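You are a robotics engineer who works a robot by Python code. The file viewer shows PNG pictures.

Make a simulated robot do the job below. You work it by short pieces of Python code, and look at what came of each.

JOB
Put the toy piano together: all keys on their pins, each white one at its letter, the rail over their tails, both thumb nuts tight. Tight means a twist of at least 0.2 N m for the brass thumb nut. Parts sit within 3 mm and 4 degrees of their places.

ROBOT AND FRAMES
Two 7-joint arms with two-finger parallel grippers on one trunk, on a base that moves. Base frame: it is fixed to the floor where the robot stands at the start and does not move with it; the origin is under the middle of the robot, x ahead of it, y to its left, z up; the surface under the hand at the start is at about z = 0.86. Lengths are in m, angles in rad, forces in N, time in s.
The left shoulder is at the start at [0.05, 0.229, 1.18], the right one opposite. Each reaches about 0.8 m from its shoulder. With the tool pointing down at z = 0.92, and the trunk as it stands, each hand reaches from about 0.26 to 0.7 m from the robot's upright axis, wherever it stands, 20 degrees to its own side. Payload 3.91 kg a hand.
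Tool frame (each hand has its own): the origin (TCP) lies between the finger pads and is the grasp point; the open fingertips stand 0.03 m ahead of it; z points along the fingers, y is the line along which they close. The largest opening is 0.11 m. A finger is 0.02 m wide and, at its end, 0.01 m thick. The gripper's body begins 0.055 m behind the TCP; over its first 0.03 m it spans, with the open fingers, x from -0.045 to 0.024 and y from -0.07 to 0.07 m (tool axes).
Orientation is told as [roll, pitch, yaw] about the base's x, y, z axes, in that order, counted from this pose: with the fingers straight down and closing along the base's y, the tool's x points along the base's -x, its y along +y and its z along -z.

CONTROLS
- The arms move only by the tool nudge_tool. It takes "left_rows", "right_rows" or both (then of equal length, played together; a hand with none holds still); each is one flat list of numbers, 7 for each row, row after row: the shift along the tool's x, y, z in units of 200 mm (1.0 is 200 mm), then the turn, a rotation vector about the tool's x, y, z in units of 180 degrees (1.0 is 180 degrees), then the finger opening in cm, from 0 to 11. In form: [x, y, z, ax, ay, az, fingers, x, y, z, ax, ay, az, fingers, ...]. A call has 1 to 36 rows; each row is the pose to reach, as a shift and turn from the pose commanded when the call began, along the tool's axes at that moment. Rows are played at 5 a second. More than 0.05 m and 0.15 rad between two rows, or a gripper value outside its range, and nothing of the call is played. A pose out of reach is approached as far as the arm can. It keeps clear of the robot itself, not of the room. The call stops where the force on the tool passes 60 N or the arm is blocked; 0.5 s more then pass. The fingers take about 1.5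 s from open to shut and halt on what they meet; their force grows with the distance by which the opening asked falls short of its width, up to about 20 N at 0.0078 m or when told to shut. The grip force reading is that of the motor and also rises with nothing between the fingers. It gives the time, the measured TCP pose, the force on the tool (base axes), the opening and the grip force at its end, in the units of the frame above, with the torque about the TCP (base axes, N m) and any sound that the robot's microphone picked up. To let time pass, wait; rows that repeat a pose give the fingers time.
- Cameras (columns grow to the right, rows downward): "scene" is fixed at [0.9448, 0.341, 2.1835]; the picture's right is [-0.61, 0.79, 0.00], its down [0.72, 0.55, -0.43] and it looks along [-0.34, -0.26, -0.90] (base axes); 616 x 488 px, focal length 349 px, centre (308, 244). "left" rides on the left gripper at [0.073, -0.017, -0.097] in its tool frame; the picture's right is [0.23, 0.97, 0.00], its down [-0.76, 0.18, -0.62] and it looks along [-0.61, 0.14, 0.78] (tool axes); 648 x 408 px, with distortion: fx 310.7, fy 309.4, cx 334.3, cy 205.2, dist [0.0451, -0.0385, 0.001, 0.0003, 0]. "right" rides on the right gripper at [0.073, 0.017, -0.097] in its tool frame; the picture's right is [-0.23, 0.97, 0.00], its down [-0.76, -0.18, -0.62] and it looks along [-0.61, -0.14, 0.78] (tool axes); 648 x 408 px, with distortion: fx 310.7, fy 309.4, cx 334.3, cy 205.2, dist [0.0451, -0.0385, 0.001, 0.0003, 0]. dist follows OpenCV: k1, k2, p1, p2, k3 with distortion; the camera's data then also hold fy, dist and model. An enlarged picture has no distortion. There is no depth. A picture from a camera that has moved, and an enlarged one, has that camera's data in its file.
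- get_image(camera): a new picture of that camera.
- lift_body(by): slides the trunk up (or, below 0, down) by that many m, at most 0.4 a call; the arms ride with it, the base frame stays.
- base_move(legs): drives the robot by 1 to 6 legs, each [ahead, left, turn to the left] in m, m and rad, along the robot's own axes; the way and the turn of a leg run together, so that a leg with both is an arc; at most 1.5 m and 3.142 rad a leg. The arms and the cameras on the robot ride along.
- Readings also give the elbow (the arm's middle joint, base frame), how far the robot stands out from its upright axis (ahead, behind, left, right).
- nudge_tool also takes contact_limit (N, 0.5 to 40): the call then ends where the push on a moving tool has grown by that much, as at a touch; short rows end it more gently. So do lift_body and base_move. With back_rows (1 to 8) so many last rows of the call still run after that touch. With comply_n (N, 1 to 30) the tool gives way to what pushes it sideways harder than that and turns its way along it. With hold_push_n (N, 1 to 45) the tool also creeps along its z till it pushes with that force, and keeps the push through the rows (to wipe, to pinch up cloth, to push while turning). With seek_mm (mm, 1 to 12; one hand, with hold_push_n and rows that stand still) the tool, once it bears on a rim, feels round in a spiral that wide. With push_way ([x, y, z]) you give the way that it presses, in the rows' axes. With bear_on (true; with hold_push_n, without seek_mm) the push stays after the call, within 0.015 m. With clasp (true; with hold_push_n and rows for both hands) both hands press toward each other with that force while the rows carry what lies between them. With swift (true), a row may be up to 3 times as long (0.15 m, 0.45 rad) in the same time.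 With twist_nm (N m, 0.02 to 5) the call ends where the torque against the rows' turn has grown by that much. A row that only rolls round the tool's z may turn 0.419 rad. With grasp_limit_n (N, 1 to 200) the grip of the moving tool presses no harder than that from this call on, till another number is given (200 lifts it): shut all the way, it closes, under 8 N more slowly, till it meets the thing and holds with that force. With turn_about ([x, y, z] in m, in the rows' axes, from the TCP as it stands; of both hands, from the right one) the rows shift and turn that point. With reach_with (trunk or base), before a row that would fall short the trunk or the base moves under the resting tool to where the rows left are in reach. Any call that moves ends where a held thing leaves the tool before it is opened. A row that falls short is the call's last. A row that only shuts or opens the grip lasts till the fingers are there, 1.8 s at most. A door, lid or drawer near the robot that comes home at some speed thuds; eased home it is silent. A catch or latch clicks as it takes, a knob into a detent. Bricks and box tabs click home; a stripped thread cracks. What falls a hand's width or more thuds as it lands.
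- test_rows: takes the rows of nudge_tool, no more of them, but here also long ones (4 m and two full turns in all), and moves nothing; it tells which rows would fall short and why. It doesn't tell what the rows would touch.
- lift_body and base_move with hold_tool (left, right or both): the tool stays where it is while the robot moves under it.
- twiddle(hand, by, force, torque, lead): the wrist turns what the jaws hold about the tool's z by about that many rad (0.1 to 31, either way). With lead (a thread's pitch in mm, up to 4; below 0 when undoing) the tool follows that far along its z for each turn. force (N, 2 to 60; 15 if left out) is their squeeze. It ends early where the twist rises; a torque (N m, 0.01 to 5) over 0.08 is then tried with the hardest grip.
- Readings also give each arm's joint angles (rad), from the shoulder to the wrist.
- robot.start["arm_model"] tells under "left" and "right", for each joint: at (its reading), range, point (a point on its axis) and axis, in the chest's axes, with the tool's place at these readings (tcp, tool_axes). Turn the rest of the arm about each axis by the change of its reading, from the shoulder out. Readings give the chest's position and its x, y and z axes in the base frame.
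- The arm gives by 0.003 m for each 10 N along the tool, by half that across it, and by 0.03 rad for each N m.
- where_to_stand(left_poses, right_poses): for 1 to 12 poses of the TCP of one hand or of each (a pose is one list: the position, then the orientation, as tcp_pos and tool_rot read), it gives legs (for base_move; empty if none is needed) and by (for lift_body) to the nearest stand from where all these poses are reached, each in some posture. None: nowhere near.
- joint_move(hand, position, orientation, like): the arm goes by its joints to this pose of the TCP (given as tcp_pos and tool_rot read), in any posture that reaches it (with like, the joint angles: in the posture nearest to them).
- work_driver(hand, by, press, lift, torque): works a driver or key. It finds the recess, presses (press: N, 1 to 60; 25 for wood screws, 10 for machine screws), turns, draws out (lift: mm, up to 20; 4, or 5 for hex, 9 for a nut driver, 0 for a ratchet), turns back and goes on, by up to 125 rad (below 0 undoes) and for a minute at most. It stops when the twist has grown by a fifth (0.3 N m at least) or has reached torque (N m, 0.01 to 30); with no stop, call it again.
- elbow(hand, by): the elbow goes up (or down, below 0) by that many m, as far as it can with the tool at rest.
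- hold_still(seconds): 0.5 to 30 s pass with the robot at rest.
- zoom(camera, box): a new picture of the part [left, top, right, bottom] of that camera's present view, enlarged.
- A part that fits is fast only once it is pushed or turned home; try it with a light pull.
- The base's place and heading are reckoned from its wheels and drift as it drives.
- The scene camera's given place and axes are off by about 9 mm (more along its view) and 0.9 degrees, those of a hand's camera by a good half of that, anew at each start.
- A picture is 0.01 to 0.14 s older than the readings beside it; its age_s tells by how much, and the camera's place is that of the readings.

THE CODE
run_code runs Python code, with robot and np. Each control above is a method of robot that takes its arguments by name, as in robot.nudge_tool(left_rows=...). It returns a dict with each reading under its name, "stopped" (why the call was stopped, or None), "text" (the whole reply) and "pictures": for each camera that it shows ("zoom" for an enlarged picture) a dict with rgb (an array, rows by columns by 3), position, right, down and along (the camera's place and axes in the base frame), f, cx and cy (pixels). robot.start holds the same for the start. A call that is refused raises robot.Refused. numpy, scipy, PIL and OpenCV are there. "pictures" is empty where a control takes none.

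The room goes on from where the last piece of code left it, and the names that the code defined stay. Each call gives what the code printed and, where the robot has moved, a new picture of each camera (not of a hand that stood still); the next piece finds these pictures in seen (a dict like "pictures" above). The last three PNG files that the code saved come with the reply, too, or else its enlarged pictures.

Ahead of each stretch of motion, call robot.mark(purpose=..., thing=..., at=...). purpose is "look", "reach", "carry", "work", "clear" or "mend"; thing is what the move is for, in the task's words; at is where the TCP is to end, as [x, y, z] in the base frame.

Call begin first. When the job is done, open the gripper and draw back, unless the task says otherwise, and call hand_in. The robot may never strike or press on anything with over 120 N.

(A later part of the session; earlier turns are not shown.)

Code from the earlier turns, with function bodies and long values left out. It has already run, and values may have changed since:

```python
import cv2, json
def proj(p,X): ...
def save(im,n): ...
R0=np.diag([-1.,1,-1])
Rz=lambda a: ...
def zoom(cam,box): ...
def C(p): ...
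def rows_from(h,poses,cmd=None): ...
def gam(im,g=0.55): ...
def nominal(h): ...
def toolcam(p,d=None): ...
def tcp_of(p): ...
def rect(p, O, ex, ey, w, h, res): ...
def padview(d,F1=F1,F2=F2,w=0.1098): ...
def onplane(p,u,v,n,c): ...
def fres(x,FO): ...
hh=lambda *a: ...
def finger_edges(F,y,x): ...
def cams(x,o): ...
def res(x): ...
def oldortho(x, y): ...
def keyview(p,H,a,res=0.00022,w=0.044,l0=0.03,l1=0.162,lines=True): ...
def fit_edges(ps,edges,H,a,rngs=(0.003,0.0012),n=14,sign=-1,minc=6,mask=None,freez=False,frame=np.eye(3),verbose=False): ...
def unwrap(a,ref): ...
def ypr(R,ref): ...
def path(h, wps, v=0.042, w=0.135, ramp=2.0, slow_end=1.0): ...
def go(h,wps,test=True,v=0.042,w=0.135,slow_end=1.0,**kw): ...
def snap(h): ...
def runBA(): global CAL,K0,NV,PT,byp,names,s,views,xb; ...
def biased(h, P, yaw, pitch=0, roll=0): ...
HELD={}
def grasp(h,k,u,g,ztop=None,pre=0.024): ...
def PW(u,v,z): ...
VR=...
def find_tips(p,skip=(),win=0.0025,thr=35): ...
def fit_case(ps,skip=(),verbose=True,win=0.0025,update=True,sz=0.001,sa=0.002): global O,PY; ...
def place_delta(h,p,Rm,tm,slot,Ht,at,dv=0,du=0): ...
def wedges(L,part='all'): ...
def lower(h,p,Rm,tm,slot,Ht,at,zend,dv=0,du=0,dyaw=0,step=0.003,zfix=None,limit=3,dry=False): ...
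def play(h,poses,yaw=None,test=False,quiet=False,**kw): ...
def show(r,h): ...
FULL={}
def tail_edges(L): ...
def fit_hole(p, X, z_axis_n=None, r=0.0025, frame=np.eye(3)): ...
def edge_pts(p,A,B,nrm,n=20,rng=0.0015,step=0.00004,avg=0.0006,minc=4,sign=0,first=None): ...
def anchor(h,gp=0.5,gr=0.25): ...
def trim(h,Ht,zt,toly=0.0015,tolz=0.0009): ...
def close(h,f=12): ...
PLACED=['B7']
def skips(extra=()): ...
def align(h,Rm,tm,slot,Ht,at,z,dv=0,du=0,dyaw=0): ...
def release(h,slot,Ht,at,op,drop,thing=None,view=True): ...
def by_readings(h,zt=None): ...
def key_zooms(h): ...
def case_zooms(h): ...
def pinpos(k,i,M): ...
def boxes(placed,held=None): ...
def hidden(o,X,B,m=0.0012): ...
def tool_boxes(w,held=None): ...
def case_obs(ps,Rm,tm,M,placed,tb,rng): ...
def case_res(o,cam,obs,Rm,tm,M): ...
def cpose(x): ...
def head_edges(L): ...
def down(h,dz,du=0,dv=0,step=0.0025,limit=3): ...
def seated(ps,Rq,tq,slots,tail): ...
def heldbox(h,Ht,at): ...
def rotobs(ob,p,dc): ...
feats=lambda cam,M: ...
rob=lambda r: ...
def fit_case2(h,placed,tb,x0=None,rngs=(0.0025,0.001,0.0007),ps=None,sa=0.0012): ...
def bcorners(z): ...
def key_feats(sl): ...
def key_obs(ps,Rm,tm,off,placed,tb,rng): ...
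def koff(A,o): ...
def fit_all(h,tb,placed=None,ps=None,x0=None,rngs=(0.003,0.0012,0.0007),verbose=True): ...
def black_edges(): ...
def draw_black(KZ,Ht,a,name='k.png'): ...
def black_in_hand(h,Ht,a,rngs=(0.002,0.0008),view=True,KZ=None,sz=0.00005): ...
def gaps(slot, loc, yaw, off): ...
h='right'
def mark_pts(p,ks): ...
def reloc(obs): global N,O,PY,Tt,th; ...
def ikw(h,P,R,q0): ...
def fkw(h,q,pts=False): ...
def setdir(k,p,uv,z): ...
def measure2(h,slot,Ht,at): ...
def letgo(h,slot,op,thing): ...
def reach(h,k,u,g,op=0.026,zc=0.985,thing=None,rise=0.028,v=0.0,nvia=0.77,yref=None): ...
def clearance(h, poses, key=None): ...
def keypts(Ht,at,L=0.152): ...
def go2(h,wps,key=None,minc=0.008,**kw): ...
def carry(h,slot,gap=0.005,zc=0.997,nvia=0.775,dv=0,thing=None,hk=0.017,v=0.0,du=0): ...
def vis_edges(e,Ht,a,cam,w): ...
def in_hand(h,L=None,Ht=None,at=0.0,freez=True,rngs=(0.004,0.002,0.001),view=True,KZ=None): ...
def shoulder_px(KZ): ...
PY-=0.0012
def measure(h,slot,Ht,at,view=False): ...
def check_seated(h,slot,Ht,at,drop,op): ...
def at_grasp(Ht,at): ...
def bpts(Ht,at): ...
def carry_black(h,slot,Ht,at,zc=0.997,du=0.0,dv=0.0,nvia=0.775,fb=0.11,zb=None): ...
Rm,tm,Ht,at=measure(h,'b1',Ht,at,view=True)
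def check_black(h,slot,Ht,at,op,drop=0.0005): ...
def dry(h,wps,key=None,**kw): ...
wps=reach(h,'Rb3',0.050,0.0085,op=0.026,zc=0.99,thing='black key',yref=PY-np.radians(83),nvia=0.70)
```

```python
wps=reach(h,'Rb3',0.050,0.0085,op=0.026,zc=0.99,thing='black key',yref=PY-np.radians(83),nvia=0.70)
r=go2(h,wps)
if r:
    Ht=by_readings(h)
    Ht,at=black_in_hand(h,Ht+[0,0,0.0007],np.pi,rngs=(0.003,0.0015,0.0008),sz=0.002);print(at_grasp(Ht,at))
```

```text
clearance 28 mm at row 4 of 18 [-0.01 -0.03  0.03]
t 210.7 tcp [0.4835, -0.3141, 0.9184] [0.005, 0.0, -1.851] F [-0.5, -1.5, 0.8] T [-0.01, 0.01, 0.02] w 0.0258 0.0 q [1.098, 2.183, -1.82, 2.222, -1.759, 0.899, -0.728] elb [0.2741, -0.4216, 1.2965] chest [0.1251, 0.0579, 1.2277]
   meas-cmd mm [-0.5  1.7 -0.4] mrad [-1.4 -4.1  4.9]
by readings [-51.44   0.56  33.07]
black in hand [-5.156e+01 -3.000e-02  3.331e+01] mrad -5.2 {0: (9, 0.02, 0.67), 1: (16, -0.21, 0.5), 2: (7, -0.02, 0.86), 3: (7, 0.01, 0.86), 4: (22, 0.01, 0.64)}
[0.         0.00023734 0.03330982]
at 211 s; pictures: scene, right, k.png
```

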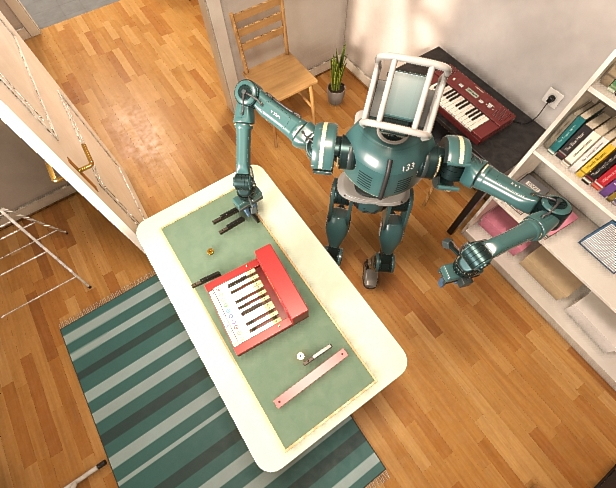

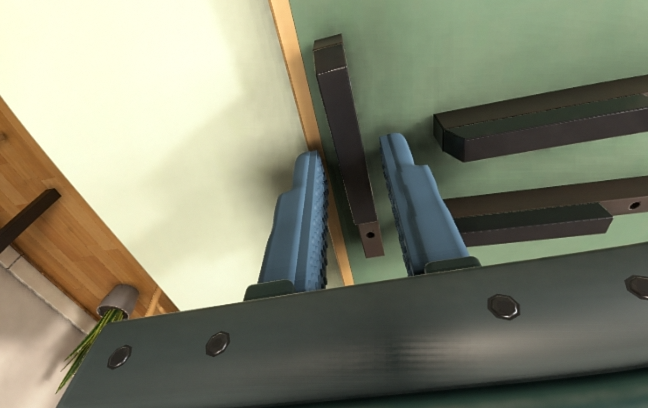

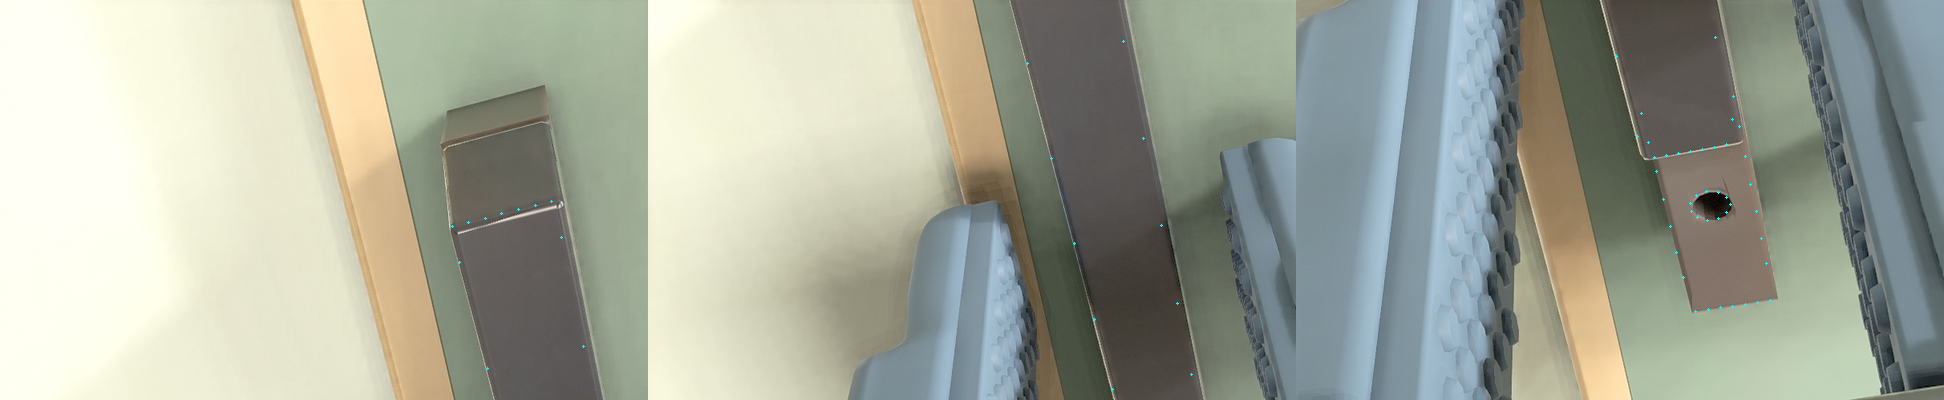

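```python
r=close(h)
Ht1,at1=black_in_hand(h,[Ht[0],-0.0003,Ht[2]],np.pi,rngs=(0.002,0.0012,0.0008),sz=0.002)
Ht,at=black_in_hand(h,[Ht1[0],Ht1[1],(Ht1[2]+Ht[2])/2],at1,rngs=(0.0012,0.0008))
wps=carry_black(h,'b2',Ht,at,zc=1.004,du=-0.0005,dv=-0.0002,fb=0.10,zb=0.996,nvia=0.74)
ps_=dry(h,wps,bpts(Ht,at))
```

```text
t 212.2 tcp [0.4823, -0.3147, 0.9195] [0.005, 0.0, -1.851] F [0.7, -0.2, 0.0] T [0.02, -0.03, -0.03] w 0.0112 10.2 q [1.098, 2.185, -1.817, 2.222, -1.758, 0.899, -0.728] elb [0.2741, -0.4216, 1.2965] chest [0.1251, 0.0579, 1.2277]
   > right_mean force: [0.22, -0.15, -0.07]
   meas-cmd mm [-0.6  1.1  0.3] mrad [-1.6 -4.5  4.3]
black in hand [-51.39  -0.25  33.86] mrad 0.4 {0: (9, 0.0, 0.78), 1: (11, -0.37, 0.18), 2: (6, -0.02, 0.83), 3: (7, 0.0, 0.86), 4: (15, 0.0, 0.6)}
black in hand [-51.31  -0.22  33.61] mrad 0.3 {0: (9, -0.0, 0.56), 1: (11, -0.34, 0.27), 2: (6, -0.17, 1.0), 3: (7, -0.02, 1.0), 4: (15, -0.0, 0.6)}
clearance 22 mm at row 12 of 18 [-0.059  0.005  0.05 ]
every row is in reach
at 212 s; pictures: scene, right, k.png
```

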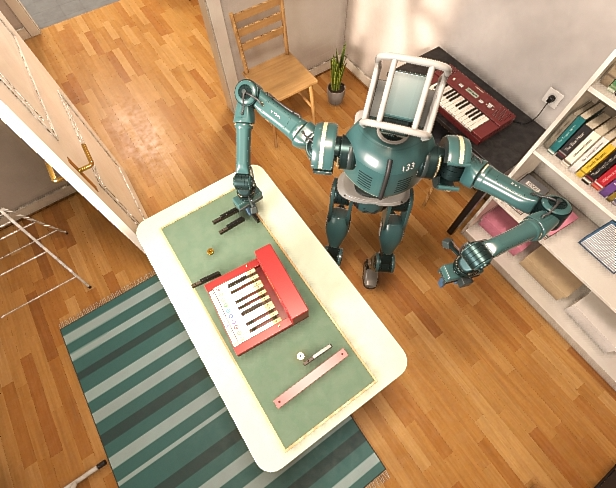

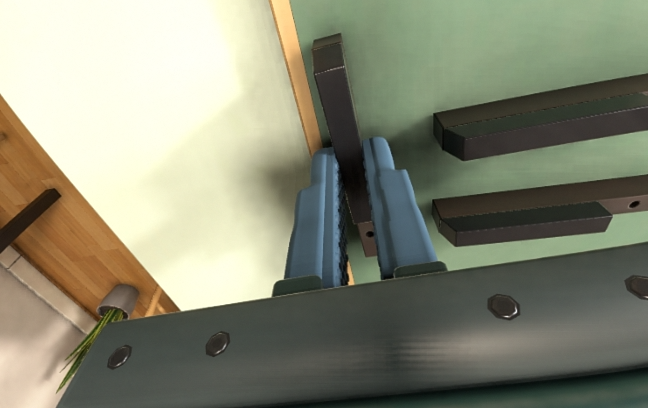

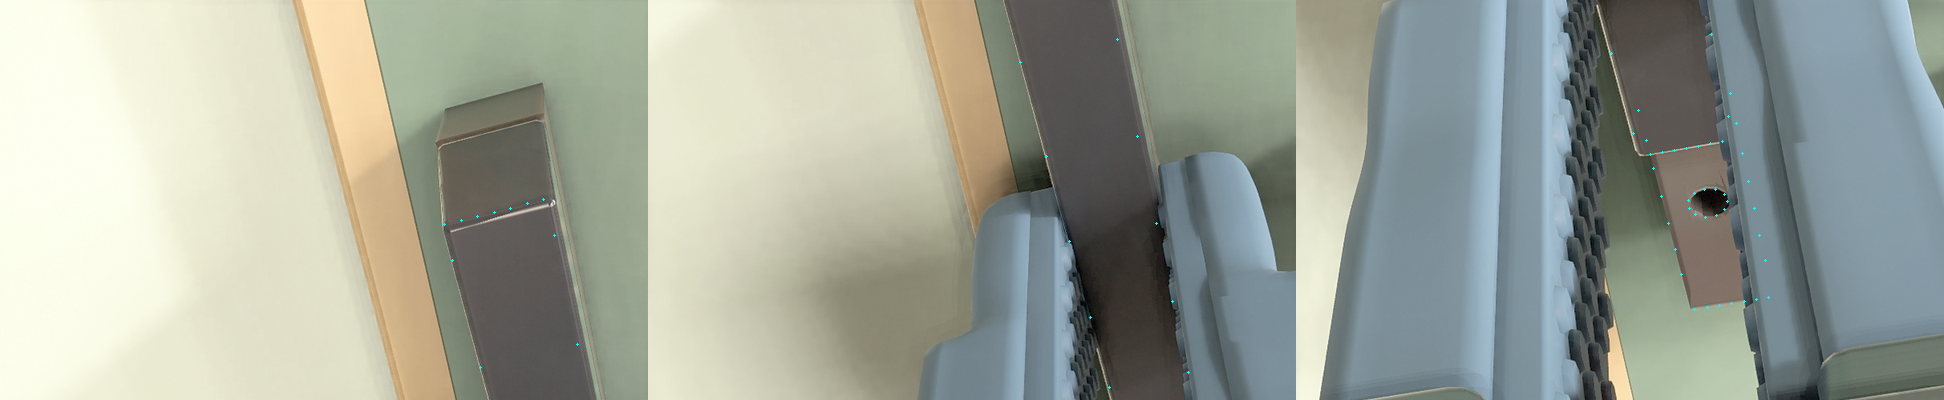

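```python
Ht[2]=0.0338
wps=carry_black(h,'b2',Ht,at,zc=1.004,du=-0.0005,dv=-0.0002,fb=0.10,zb=0.996,nvia=0.74)
r=go2(h,wps,key=bpts(Ht,at))
if r: Rm,tm,Ht,at=measure(h,'b2',Ht,at); save(zoom(h,[250,0,400,95])['rgb'],'z.png')
```

```text
clearance 22 mm at row 12 of 18 [-0.059  0.005  0.05 ]
t 216.3 tcp [0.7575, -0.1206, 0.9582] [-0.006, 0.002, 2.732] F [1.3, 0.3, -0.6] T [0.02, -0.03, 0.0] w 0.0111 12.1 q [1.147, 1.183, -1.258, 1.436, -1.714, 1.463, 1.138] elb [0.5224, -0.3067, 1.181] chest [0.1249, 0.0584, 1.2313]
   meas-cmd mm [-1.2  1.9 -1.3] mrad [ 5.  -3.3  4.8]
black in hand [-51.6   -0.24  33.84] mrad 1.6 {0: (9, -0.02, 1.0), 1: (11, -0.34, 0.27), 2: (6, -0.2, 0.5), 3: (7, -0.03, 1.0), 4: (15, 0.0, 1.0)}
case [-0.35  0.39  0.96  0.33 -0.43  0.2 ] pins 9 0.78 keys 208 0.96 {'B7': [0.2, 0.27, 0.36], 'C8': [0.22, -0.16, -0.2], 'A6': [0.34, 0.48, 0.38], 'E10': [0.16, 0.55, 0.12], 'G5': [0.39, 0.23, 0.18], 'D9': [-0.56, -0.13, -0.25], 'F4': [-0.16, 0.1, 0.2], 'E3': [-0.19, -0.14, -0.25], 'C1': [-0.39, -0.25, -0.28], 'D2': [-0.17, -0.27, -0.41]}
key vs pins: du -2.43 dv 1.04 top z 0.9239 rot mrad [6.3 0.1 7.4]
gaps {'D2': [2.17, 3.18], 'E3': [0.18, -0.81]}
at 216 s; pictures: scene, right, z.png
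```

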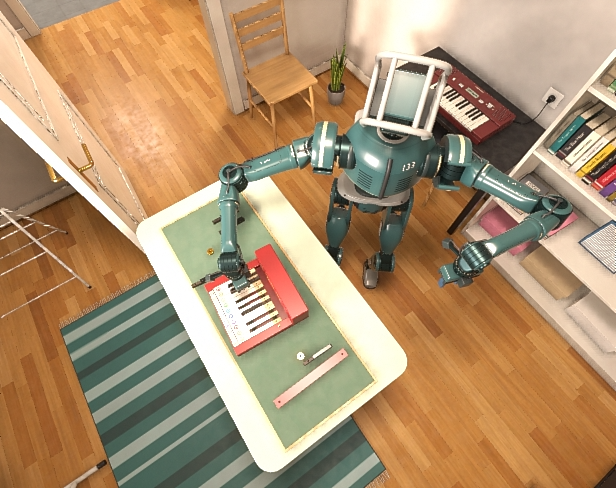

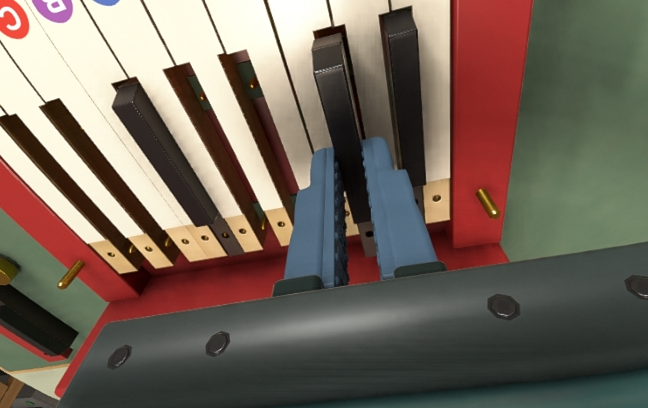

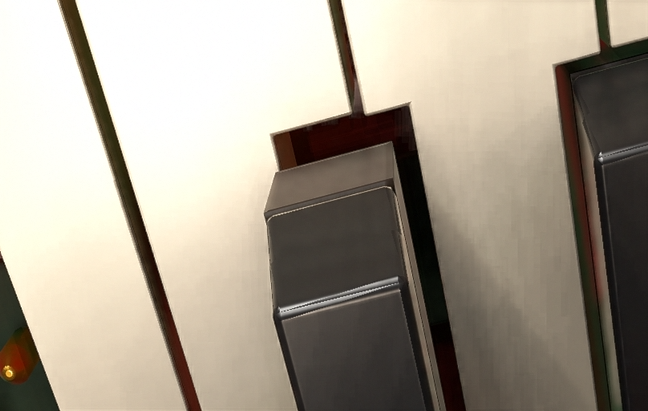

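```python
r=align(h,Rm,tm,'b2',Ht,at,0.9236,dv=0.0,du=-0.0005,dyaw=0.001)
Rm,tm,Ht,at=measure(h,'b2',Ht,at); save(zoom(h,[250,0,400,95])['rgb'],'z.png')
```

```text
key vs pins: du -2.43 dv 1.04 top z 0.9239 rot mrad [6.3 0.1 7.4]
t 216.8 tcp [0.7577, -0.1229, 0.9584] [0.002, -0.002, 2.724] F [0.1, -0.3, 0.0] T [0.04, -0.01, 0.0] w 0.0111 12.0 q [1.15, 1.178, -1.258, 1.422, -1.712, 1.475, 1.138] elb [0.5221, -0.3029, 1.182] chest [0.1249, 0.0584, 1.2313]
   meas-cmd mm [-1.5  1.9 -0.4] mrad [-0.6  4.2  2.2]
black in hand [-51.6   -0.25  33.88] mrad 1.6 {0: (9, -0.02, 1.0), 1: (11, -0.34, 0.36), 2: (6, -0.16, 1.0), 3: (7, -0.05, 1.0), 4: (15, 0.0, 1.0)}
case [-0.36  0.43  0.61 -1.99 -1.14  0.97] pins 9 0.67 keys 205 0.99 {'B7': [0.2, 0.21, 0.33], 'C8': [0.21, -0.18, -0.24], 'A6': [0.36, 0.46, 0.4], 'E10': [0.15, 0.41, 0.07], 'G5': [0.4, 0.21, 0.21], 'D9': [-0.54, -0.21, -0.34], 'F4': [-0.21, 0.1, 0.22], 'E3': [-0.07, -0.16, -0.21], 'C1': [-0.41, -0.33, -0.29], 'D2': [-0.56, -0.06, -0.34]}
key vs pins: du -0.58 dv -0.08 top z 0.9252 rot mrad [-1.1  4.7 -0.2]
gaps {'D2': [0.96, 1.2], 'E3': [1.13, 1.1]}
at 217 s; pictures: scene, z.png
```

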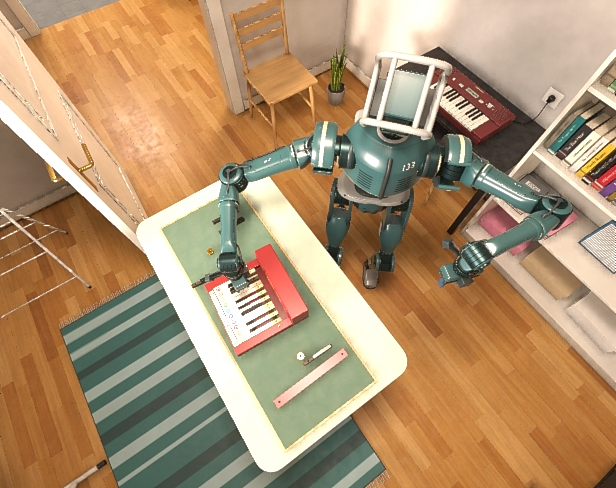

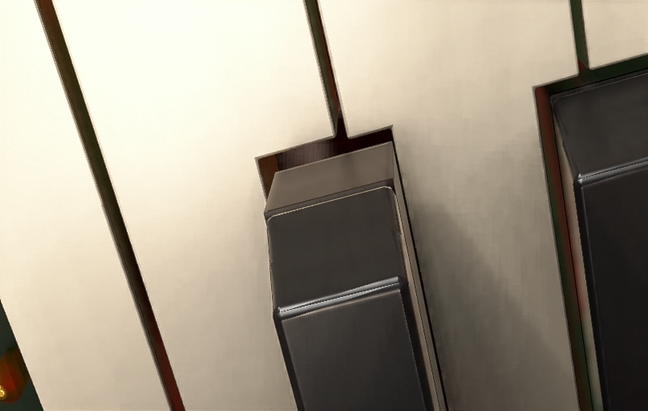

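```python
r=down(h,0.0208,limit=3.5)
Rm,tm,Ht,at=measure(h,'b2',Ht,at,view=True)
```

```text
t 219.2 tcp [0.7569, -0.1224, 0.9444] [0.0, -0.002, 2.725] F [0.7, 1.7, -0.7] T [0.1, 0.01, 0.02] w 0.0111 11.4 q [1.122, 1.171, -1.264, 1.41, -1.719, 1.438, 1.133] elb [0.5217, -0.3036, 1.1767] chest [0.1249, 0.0585, 1.2313]
   > stopped in row 9 (right hand): the force on the tool changed by as much as was asked; the commanded pose now lies on the row's line, as far along as the tool got
   meas-cmd mm [-2.4  2.1 -0. ] mrad [0.4 2.8 3.3]
black in hand [-51.66  -0.32  33.86] mrad 0.9 {0: (9, 0.02, 0.78), 1: (11, -0.42, 0.18), 2: (6, -0.0, 1.0), 3: (7, 0.02, 1.0), 4: (15, -0.01, 1.0)}
case [-0.8   1.13  2.15 -1.54 -0.93  0.27] pins 5 0.4 keys 186 0.98 {'B7': [0.0, 0.23, 0.32], 'C8': [0.24, -0.21, -0.23], 'A6': [0.39, 0.37, 0.42], 'E10': [0.16, 0.44, 0.11], 'G5': [0.44, 0.15, 0.19], 'D9': [-0.55, -0.25, -0.19], 'F4': [-0.22, -0.01, 0.16], 'E3': [-0.08, -0.23, -0.3], 'C1': [-0.37, -0.42, -0.43], 'D2': [-0.32, 0.0, 0.0]}
key vs pins: du -0.80 dv -0.82 top z 0.9099 rot mrad [-0.5  3.6 -0.1]
gaps {'D2': [0.2, 0.19], 'E3': [1.8, 1.75]}
at 219 s; pictures: scene, right, k.png
```

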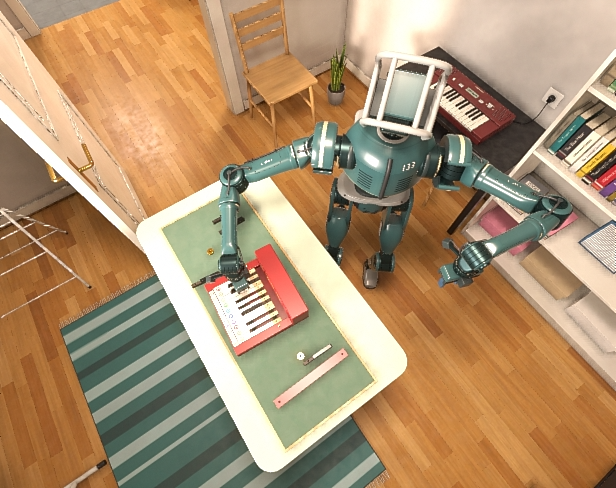

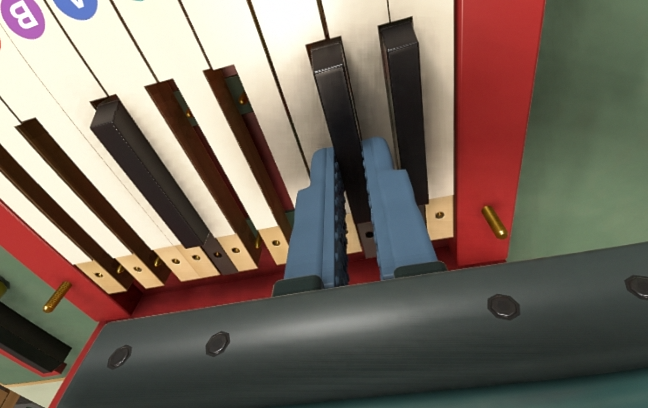

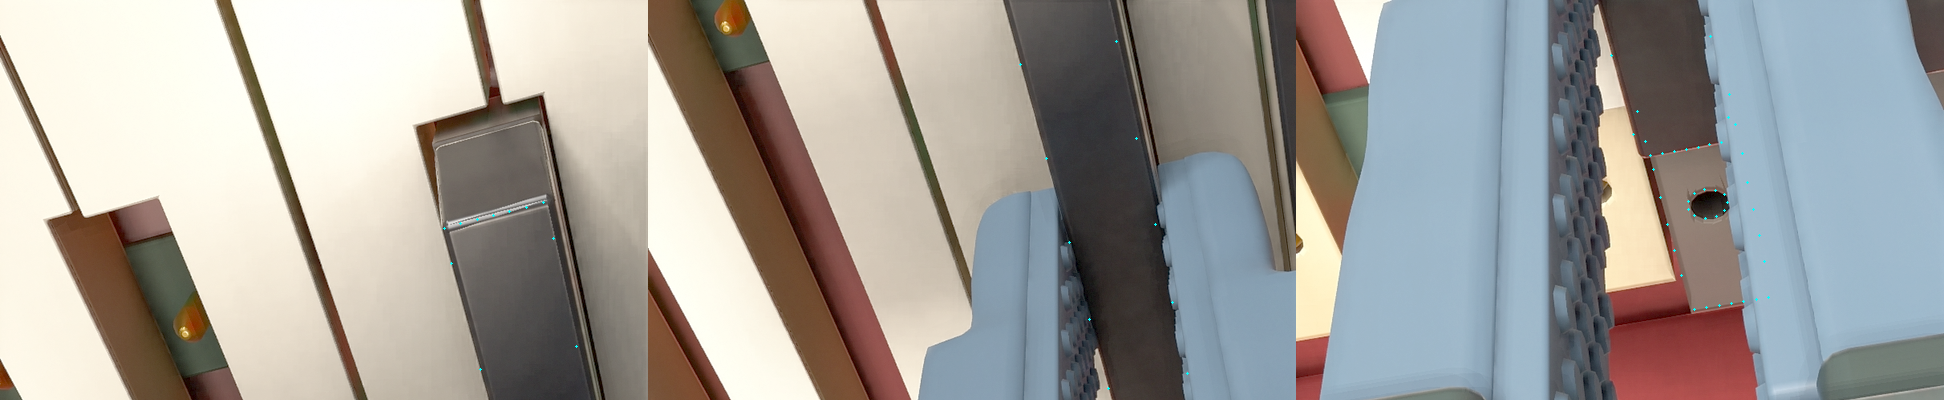

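```python
r=down(h,0.0054,dv=0.0005,du=0.0002,step=0.002,limit=4)
Rm,tm,Ht,at=measure(h,'b2',Ht,at,view=True)
```

```text
t 220.2 tcp [0.7579, -0.1221, 0.9389] [0.0, -0.001, 2.725] F [1.2, 1.0, 1.8] T [0.06, -0.07, 0.0] w 0.0111 12.1 q [1.112, 1.169, -1.267, 1.407, -1.723, 1.424, 1.131] elb [0.5199, -0.3045, 1.1759] chest [0.1249, 0.0586, 1.2313]
   meas-cmd mm [-1.9  1.4 -1.2] mrad [1.6 1.1 2.6]
black in hand [-51.57  -0.37  33.83] mrad 6.4 {0: (9, 0.0, 0.78), 1: (11, 0.08, 0.36), 2: (6, 0.06, 0.83), 3: (7, 0.43, 0.0), 4: (15, 0.0, 0.87)}
case [-0.01  0.81 -0.07 -2.92  0.   -0.03] pins 5 0.4 keys 184 0.98 {'B7': [0.0, 0.24, 0.32], 'C8': [0.22, -0.21, -0.24], 'A6': [0.4, 0.35, 0.36], 'E10': [0.1, 0.54, 0.15], 'G5': [0.46, 0.12, 0.14], 'D9': [-0.54, -0.18, -0.17], 'F4': [-0.22, -0.03, 0.11], 'E3': [-0.09, -0.26, -0.33], 'C1': [-0.23, -0.33, -0.37], 'D2': [-0.33, 0.0, 0.0]}
key vs pins: du -0.38 dv -0.71 top z 0.9052 rot mrad [2.1 2.3 5.3]
gaps {'D2': [0.2, 0.84], 'E3': [1.77, 1.06]}
at 220 s; pictures: scene, right, k.png
```

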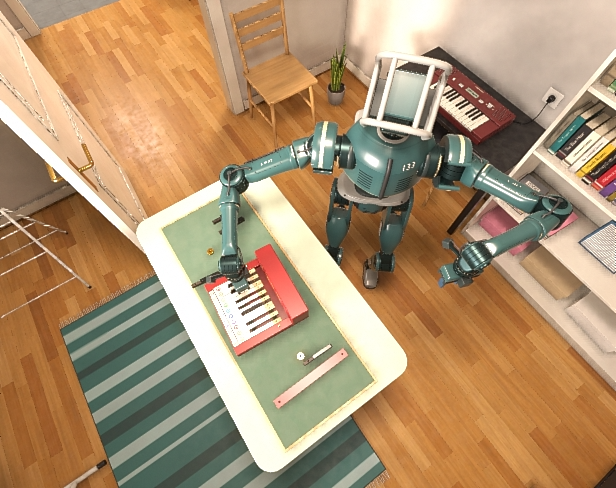

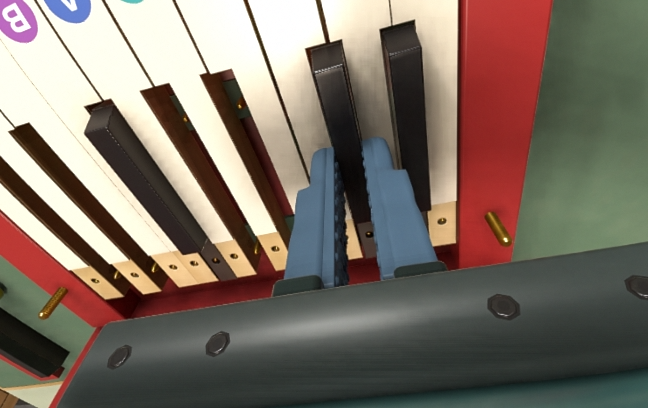

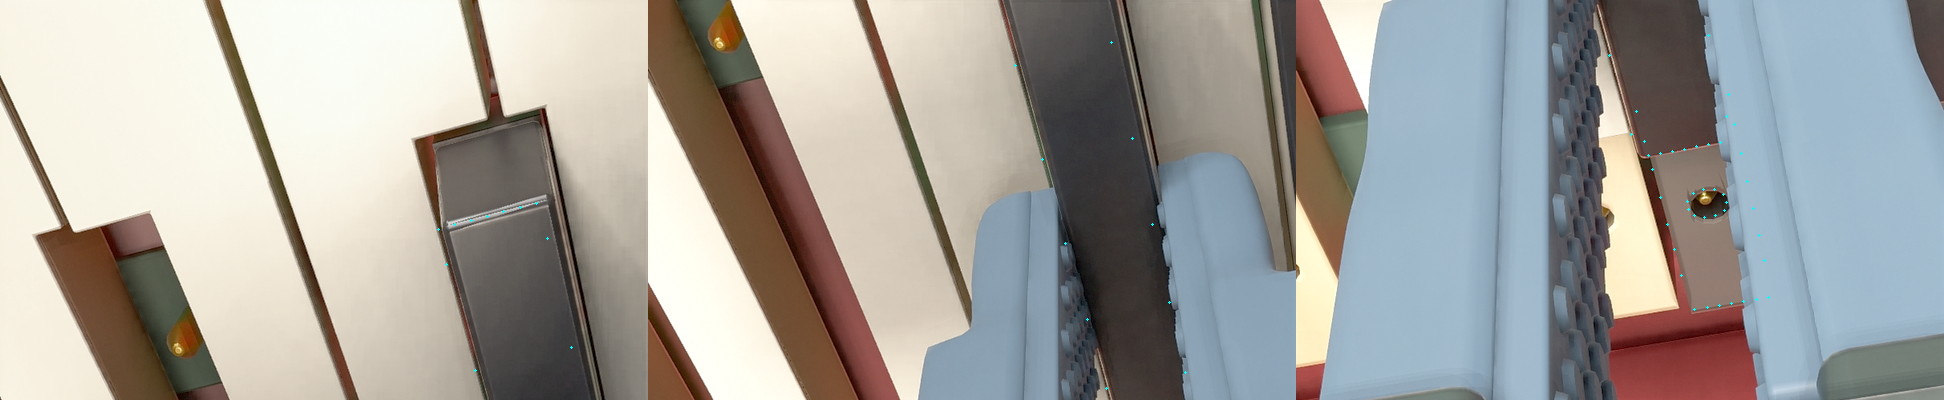

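```python
r=letgo(h,'b2',0.0155,'black key')
loc=check_black(h,'b2',Ht,at,0.0155,drop=0.0002)
if abs(loc[2]-0.905)<0.0013:
    wps=reach(h,'Rb1',0.050,0.0085,op=0.026,zc=0.985,thing='black key',nvia=0.74)
    print(HELD[h])
    r=go2(h,wps)
    if r:
        Ht=by_readings(h)
        Ht,at=black_in_hand(h,Ht+[0,0,0.0007],0.0,rngs=(0.003,0.0015,0.0008),sz=0.002);print(at_grasp(Ht,at))
```

```text
t 220.8 tcp [0.7566, -0.1226, 0.9352] [-0.001, 0.0, 2.727] F [-0.9, 0.3, -0.3] T [0.03, 0.0, -0.05] w 0.0157 0.1 q [1.108, 1.169, -1.269, 1.407, -1.724, 1.417, 1.133] elb [0.519, -0.3059, 1.1755] chest [0.125, 0.0583, 1.2313]
   > right_mean force: [0.4, 0.96, 0.55]
   meas-cmd mm [-2.6  0.9 -4. ] mrad [0.1 0.5 4.2]
black in hand [-50.98  -1.58  33.81] mrad 7.4 {0: (8, 0.05, 1.0), 1: (11, 0.07, 0.55), 3: (7, -0.01, 0.71), 4: (22, -0.0, 0.82)}
key vs pins: du 0.42 dv -0.29 top z 0.9022 rot mrad [-0.4  0.8  6.3]
at 221 s; pictures: scene, right, k.png
```

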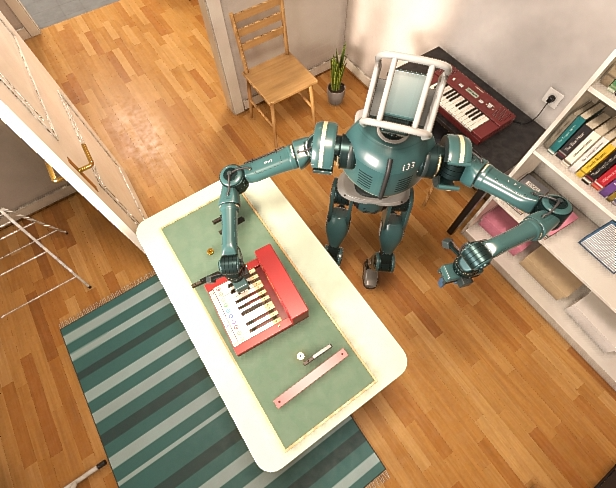

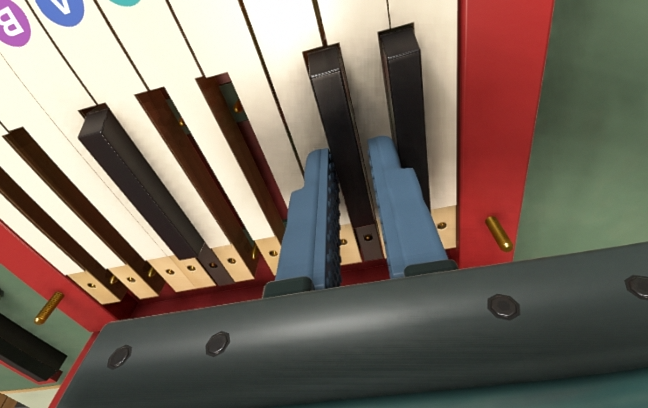

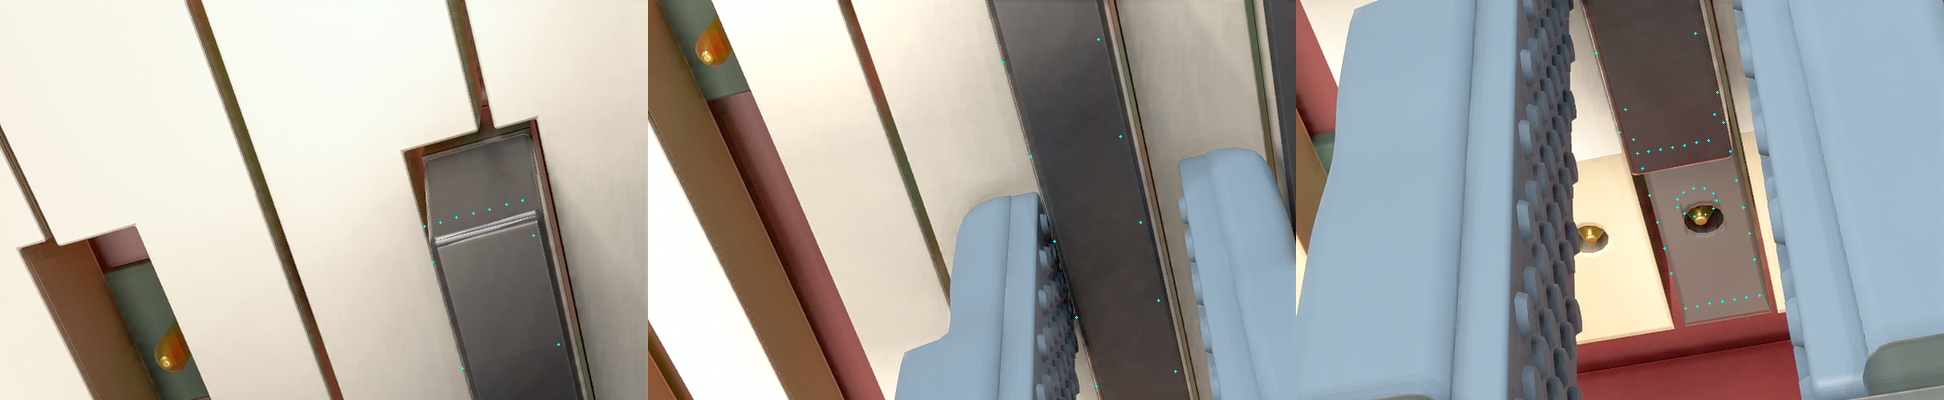

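```python
loc=check_black(h,'b2',Ht+[0,-0.001,0],at,0.0155,drop=-0.0025)
if abs(loc[2]-0.905)<0.0013:
    wps=reach(h,'Rb1',0.050,0.0085,op=0.026,zc=0.985,thing='black key',nvia=0.74)
    print(HELD[h])
    r=go2(h,wps)
    if r:
        Ht=by_readings(h)
        Ht,at=black_in_hand(h,Ht+[0,0,0.0007],0.0,rngs=(0.003,0.0015,0.0008),sz=0.002);print(at_grasp(Ht,at))
```

```text
black in hand [-50.24  -1.08  29.82] mrad 6.7 {0: (8, 0.05, 0.75), 1: (16, -0.2, 0.5), 2: (7, -0.01, 0.86), 3: (7, 0.0, 0.71), 4: (22, -0.02, 0.91)}
key vs pins: du 1.17 dv -0.80 top z 0.9062 rot mrad [-0.4  0.9  5.7]
{'k': 'Rb1', 'u': 0.05, 'g': 0.0085, 'tailcam': np.True_, 'zt': 0.0215}
clearance 43 mm at row 1 of 13 [-0.01  0.03  0.03]
t 223.8 tcp [0.5715, -0.3432, 0.9147] [0.004, 0.001, 2.819] F [-0.3, -0.5, -0.6] T [0.0, -0.01, 0.03] w 0.0258 0.2 q [0.97, 1.965, -1.628, 1.892, -1.543, 0.92, 0.728] elb [0.3421, -0.4172, 1.2859] chest [0.1241, 0.0589, 1.2301]
   meas-cmd mm [ 1.1  0.  -4.1] mrad [-3.7  0.2 -2.6]
by readings [48.93  0.16 29.48]
black in hand [49.83 -0.71 28.78] mrad 3.6 {0: (9, 0.02, 1.0), 1: (16, 0.15, 0.5), 2: (7, -0.01, 1.0), 4: (20, -0.0, 1.0)}
[ 0.         -0.00053297  0.02877813]
at 224 s; pictures: scene, right, k.png
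```

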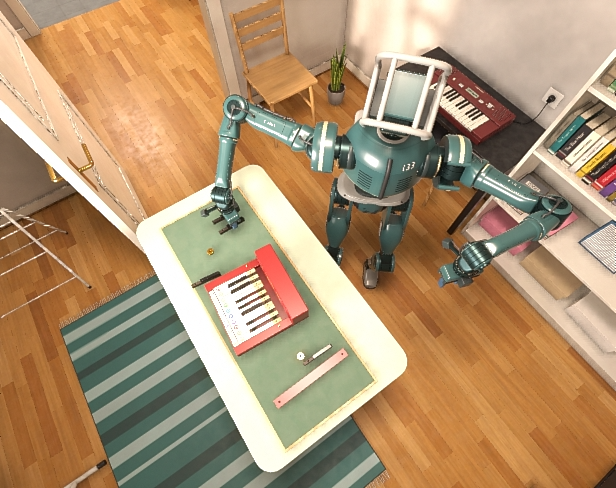

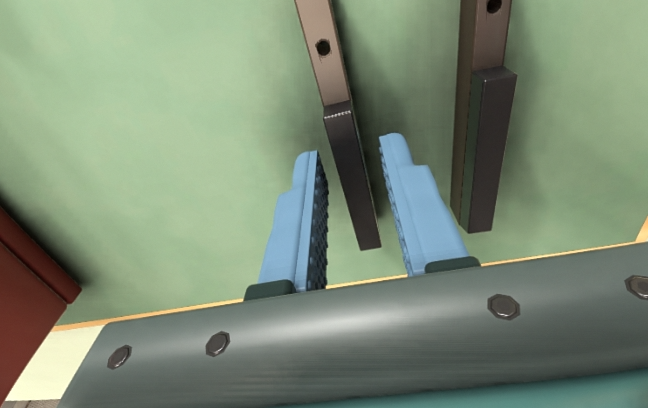

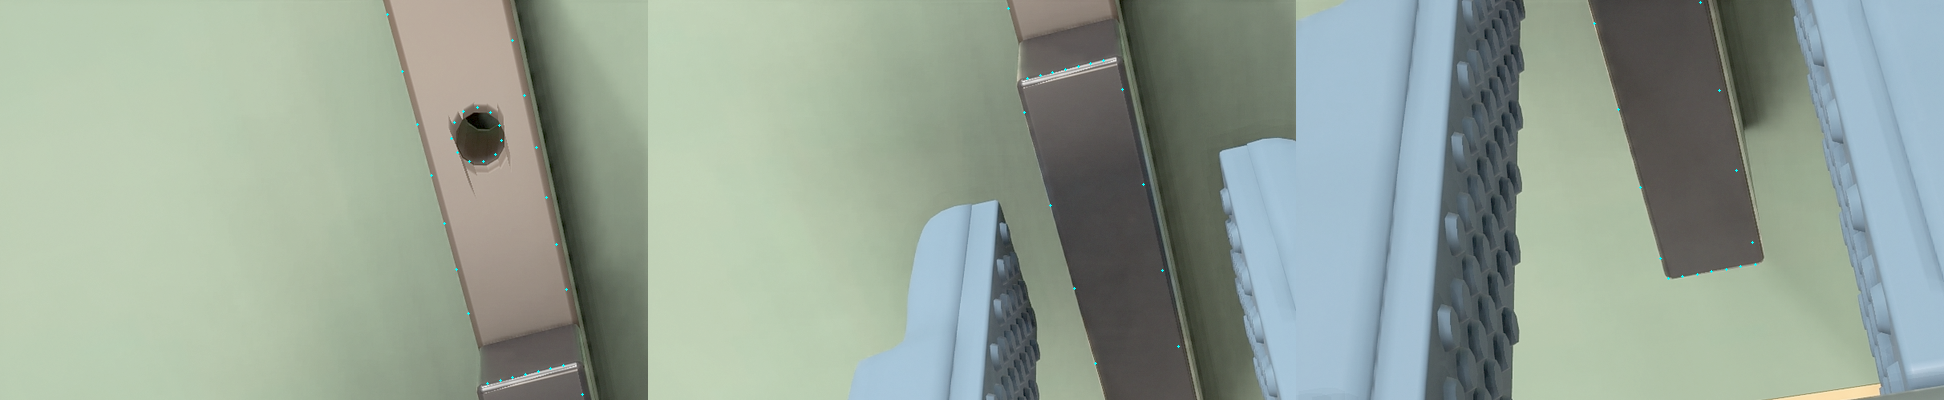

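```python
anchor(h,0.9)
r=close(h)
Ht1,at1=black_in_hand(h,[Ht[0],-0.0003,Ht[2]],0,rngs=(0.002,0.0012,0.0008),sz=0.002)
Ht,at=black_in_hand(h,[Ht1[0],Ht1[1],(Ht1[2]+Ht[2])/2],at1,rngs=(0.0012,0.0008))
wps=carry_black(h,'b4',Ht,at,zc=1.0,du=0.0004,dv=0.0,fb=0.10,zb=0.986,nvia=0.775)
print([ (np.round(w[0],3),round(w[1],3),w[2]) for w in wps])
ps_=dry(h,wps,bpts(Ht,at))
```

```text
t 225.1 tcp [0.5709, -0.3426, 0.9146] [0.004, 0.002, 2.829] F [-0.2, 0.0, -0.5] T [0.04, -0.02, 0.0] w 0.0115 9.3 q [0.97, 1.967, -1.625, 1.894, -1.541, 0.922, 0.717] elb [0.3437, -0.4155, 1.2851] chest [0.1241, 0.059, 1.2301]
   > right_mean force: [-0.09, -0.02, -0.05]
   meas-cmd mm [-0.4  0.   0.4] mrad [-2.7 -0.6  7. ]
black in hand [49.96  0.   29.57] mrad -3.2 {0: (9, 0.04, 0.78), 1: (16, 0.15, 0.44), 2: (5, -0.01, 1.0), 4: (20, -0.0, 0.95)}
black in hand [5.026e+01 4.000e-02 2.921e+01] mrad -3.0 {0: (9, 0.03, 0.89), 1: (16, 0.14, 0.44), 2: (5, -0.09, 1.0), 4: (20, -0.0, 0.95)}
[(array([ 0.572, -0.342,  0.944]), np.float64(-3.462), 0), (array([ 0.596, -0.326,  0.978]), np.float64(-3.309), 0), (array([ 0.743, -0.224,  1.   ]), np.float64(-1.937), 0), (array([ 0.782, -0.075,  0.986]), np.float64(-0.535), 0), (array([ 0.786, -0.059,  0.956]), np.float64(-0.413), 0)]
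clearance 28 mm at row 26 of 27 [ 0.069 -0.005  0.045]
every row is in reach
at 225 s; pictures: scene, right, k.png
```

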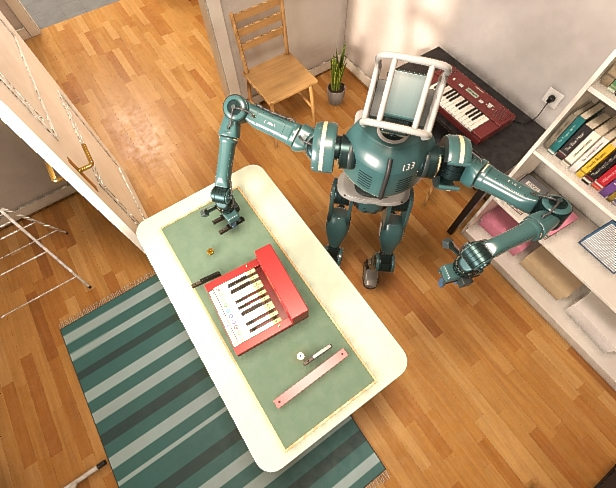

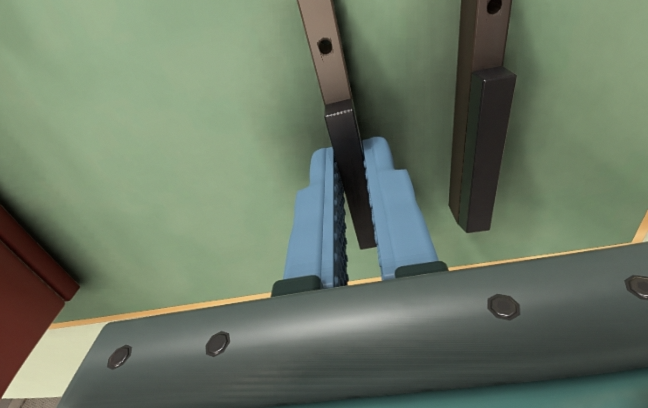

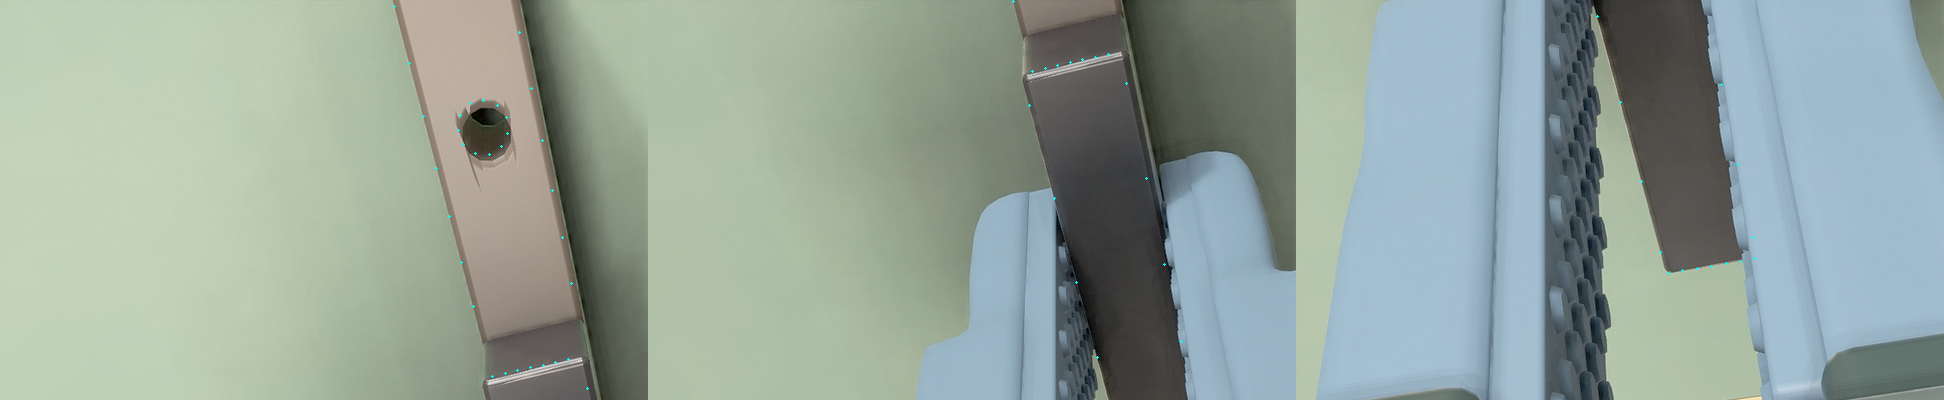

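```python
Ht=np.array([0.0499,0,0.0296])
wps=carry_black(h,'b4',Ht,at,zc=1.0,du=0.0,dv=0.0,fb=0.10,zb=0.986,nvia=0.775)
r=go2(h,wps,key=bpts(Ht,at))
if r:
    Rm,tm,Ht,at=measure(h,'b4',Ht,at)
    def overlay_black(h,Rm,tm,Ht,at,slot,boxes):
        ims=[];P,R=tcp_of(FULL[h])
        for b in boxes:
            p=zoom(h,b);im=gam(p['rgb'],0.7)[:400].copy();c=C(p)
            feats=[np.r_[0.0026*np.cos(t),0.0026*np.sin(t),0] for t in np.linspace(0,6.28,12)]+[[u,v,z] for u,z in((-.019,0),(.0205,.012),(.0955,.012)) for v in np.linspace(-.0055,.0055,6)]
            for X in feats:
                pts=[(P+R@(Ht+R0@Rz(at)@X),(0,255,255))]+[(Rm@(np.array(X)+[0,VR[s],0.905])+tm,(255,0,255)) for s in PLACED if s[0]=='b']
                for W,col in pts:
                    u,v=proj(c,W)
                    if abs(u)<2000 and abs(v)<2000: cv2.circle(im,(int(round(u)),int(round(v))),1,col,-1)
            ims.append(im)
        save(np.hstack(ims),'o.png')
    overlay_black(h,Rm,tm,Ht,at,'b4',[[285,10,445,110],[310,170,470,270]])
```

```text
clearance 28 mm at row 26 of 27 [ 0.069 -0.005  0.046]
t 231.0 tcp [0.7822, -0.0586, 0.9551] [0.0, 0.001, -0.41] F [0.2, 0.4, -1.2] T [-0.04, 0.03, 0.07] w 0.0111 11.7 q [1.187, 0.97, -1.248, 1.262, -1.775, 1.506, -1.97] elb [0.5528, -0.2496, 1.1703] chest [0.1243, 0.0582, 1.2336]
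   meas-cmd mm [-2.3  0.6 -0.3] mrad [ 1.  -0.2  1.7]
black in hand [ 4.978e+01 -4.000e-02  2.962e+01] mrad -3.2 {0: (9, 0.02, 1.0), 1: (16, 0.02, 0.44), 2: (5, -0.52, 0.2), 4: (13, 0.0, 1.0)}
case [-0.91 -0.21  1.15 -2.54 -1.02  0.9 ] pins 9 1.0 keys 223 0.99 {'B7': [0.38, 0.39, 0.32], 'C8': [0.33, -0.35, -0.24], 'A6': [0.51, 0.0, -0.0], 'E10': [0.2, 0.35, 0.27], 'G5': [0.6, 0.44, 0.2], 'D9': [-0.57, -0.2, -0.19], 'F4': [-0.13, 0.2, 0.31], 'E3': [0.0, -0.08, -0.05], 'C1': [-0.23, 0.01, -0.16], 'D2': [-0.17, -0.53, -0.51]}
key vs pins: du -1.42 dv 0.37 top z 0.9247 rot mrad [ 3.2 -1.  -0.4]
gaps {'G5': [0.93, 1.11], 'A6': [0.65, 0.7]}
at 231 s; pictures: scene, right, o.png
```

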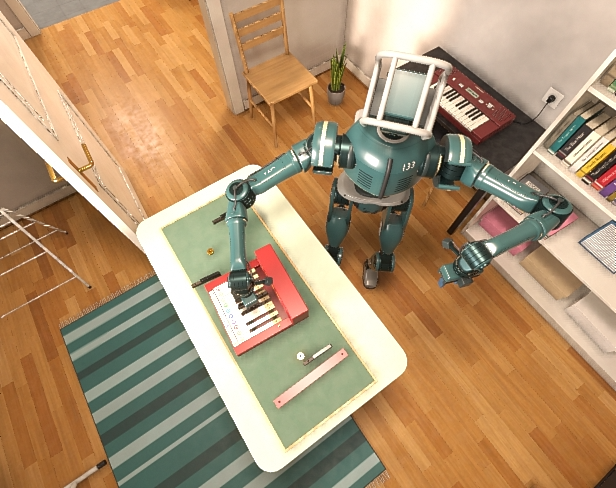

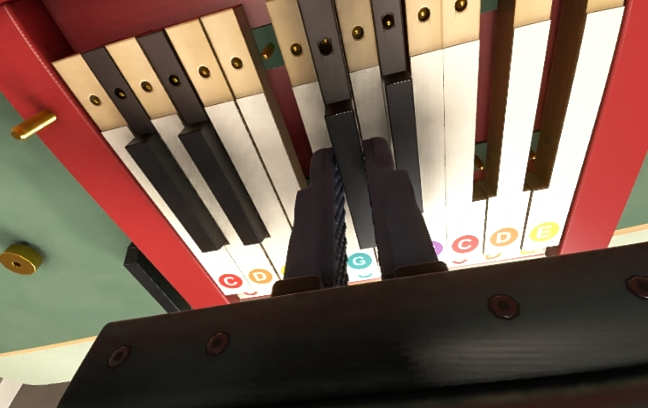

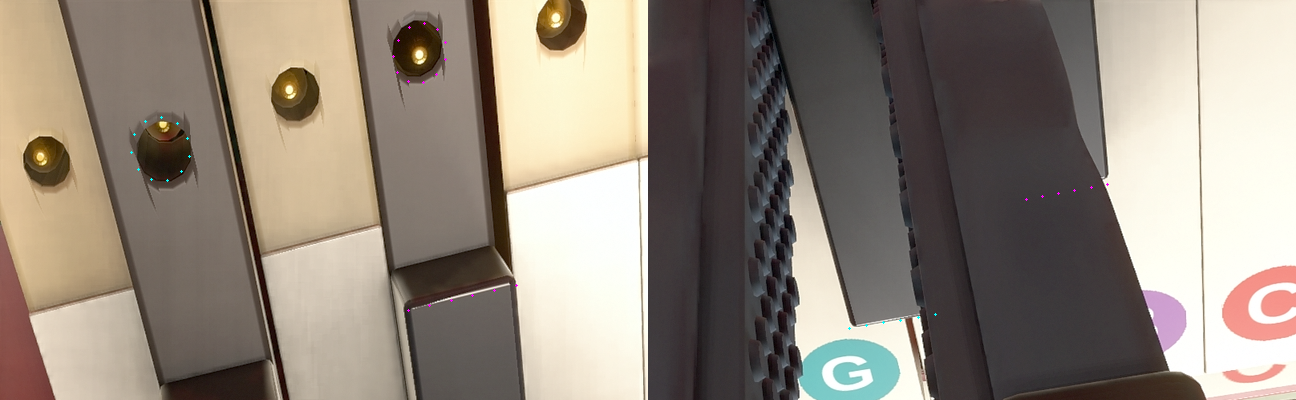

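```python
r=down(h,0.0172,du=0.0008,dv=-0.0001,limit=3.5)
Rm,tm,Ht,at=measure(h,'b4',Ht,at)
overlay_black(h,Rm,tm,Ht,at,'b4',[[285,10,445,110],[310,170,470,270]])
```

```text
t 233.1 tcp [0.783, -0.059, 0.9395] [0.005, -0.002, -0.412] F [1.4, 1.8, 0.1] T [0.02, -0.04, 0.01] w 0.0111 11.7 q [1.161, 0.963, -1.253, 1.246, -1.78, 1.47, -1.979] elb [0.5522, -0.2489, 1.1623] chest [0.1244, 0.0584, 1.2336]
   meas-cmd mm [-2.2 -0.2  1.4] mrad [ 3.5 -3.8  0.8]
black in hand [49.29 -0.11 29.64] mrad -1.6 {0: (9, 0.05, 1.0), 1: (16, 0.11, 0.56), 2: (5, -0.53, 0.0), 4: (13, -0.02, 0.92)}
case [-0.51 -0.11  1.59 -3.08 -0.68  0.41] pins 7 1.0 keys 198 0.95 {'B7': [0.29, 0.37, 0.36], 'C8': [0.26, -0.44, -0.13], 'A6': [0.44, 0.33, 0.09], 'E10': [0.13, 0.23, 0.26], 'G5': [0.54, -0.26, -0.12], 'D9': [-0.22, -0.23, -0.17], 'F4': [-0.18, 0.26, 0.34], 'E3': [-0.01, -0.02, 0.01], 'C1': [-0.25, 0.09, -0.07], 'D2': [-0.23, -0.48, -0.39]}
key vs pins: du 0.19 dv -0.90 top z 0.9088 rot mrad [ 5.3 -2.3  2.1]
gaps {'G5': [0.37, 0.49], 'A6': [2.33, 1.86]}
at 233 s; pictures: scene, right, o.png
```

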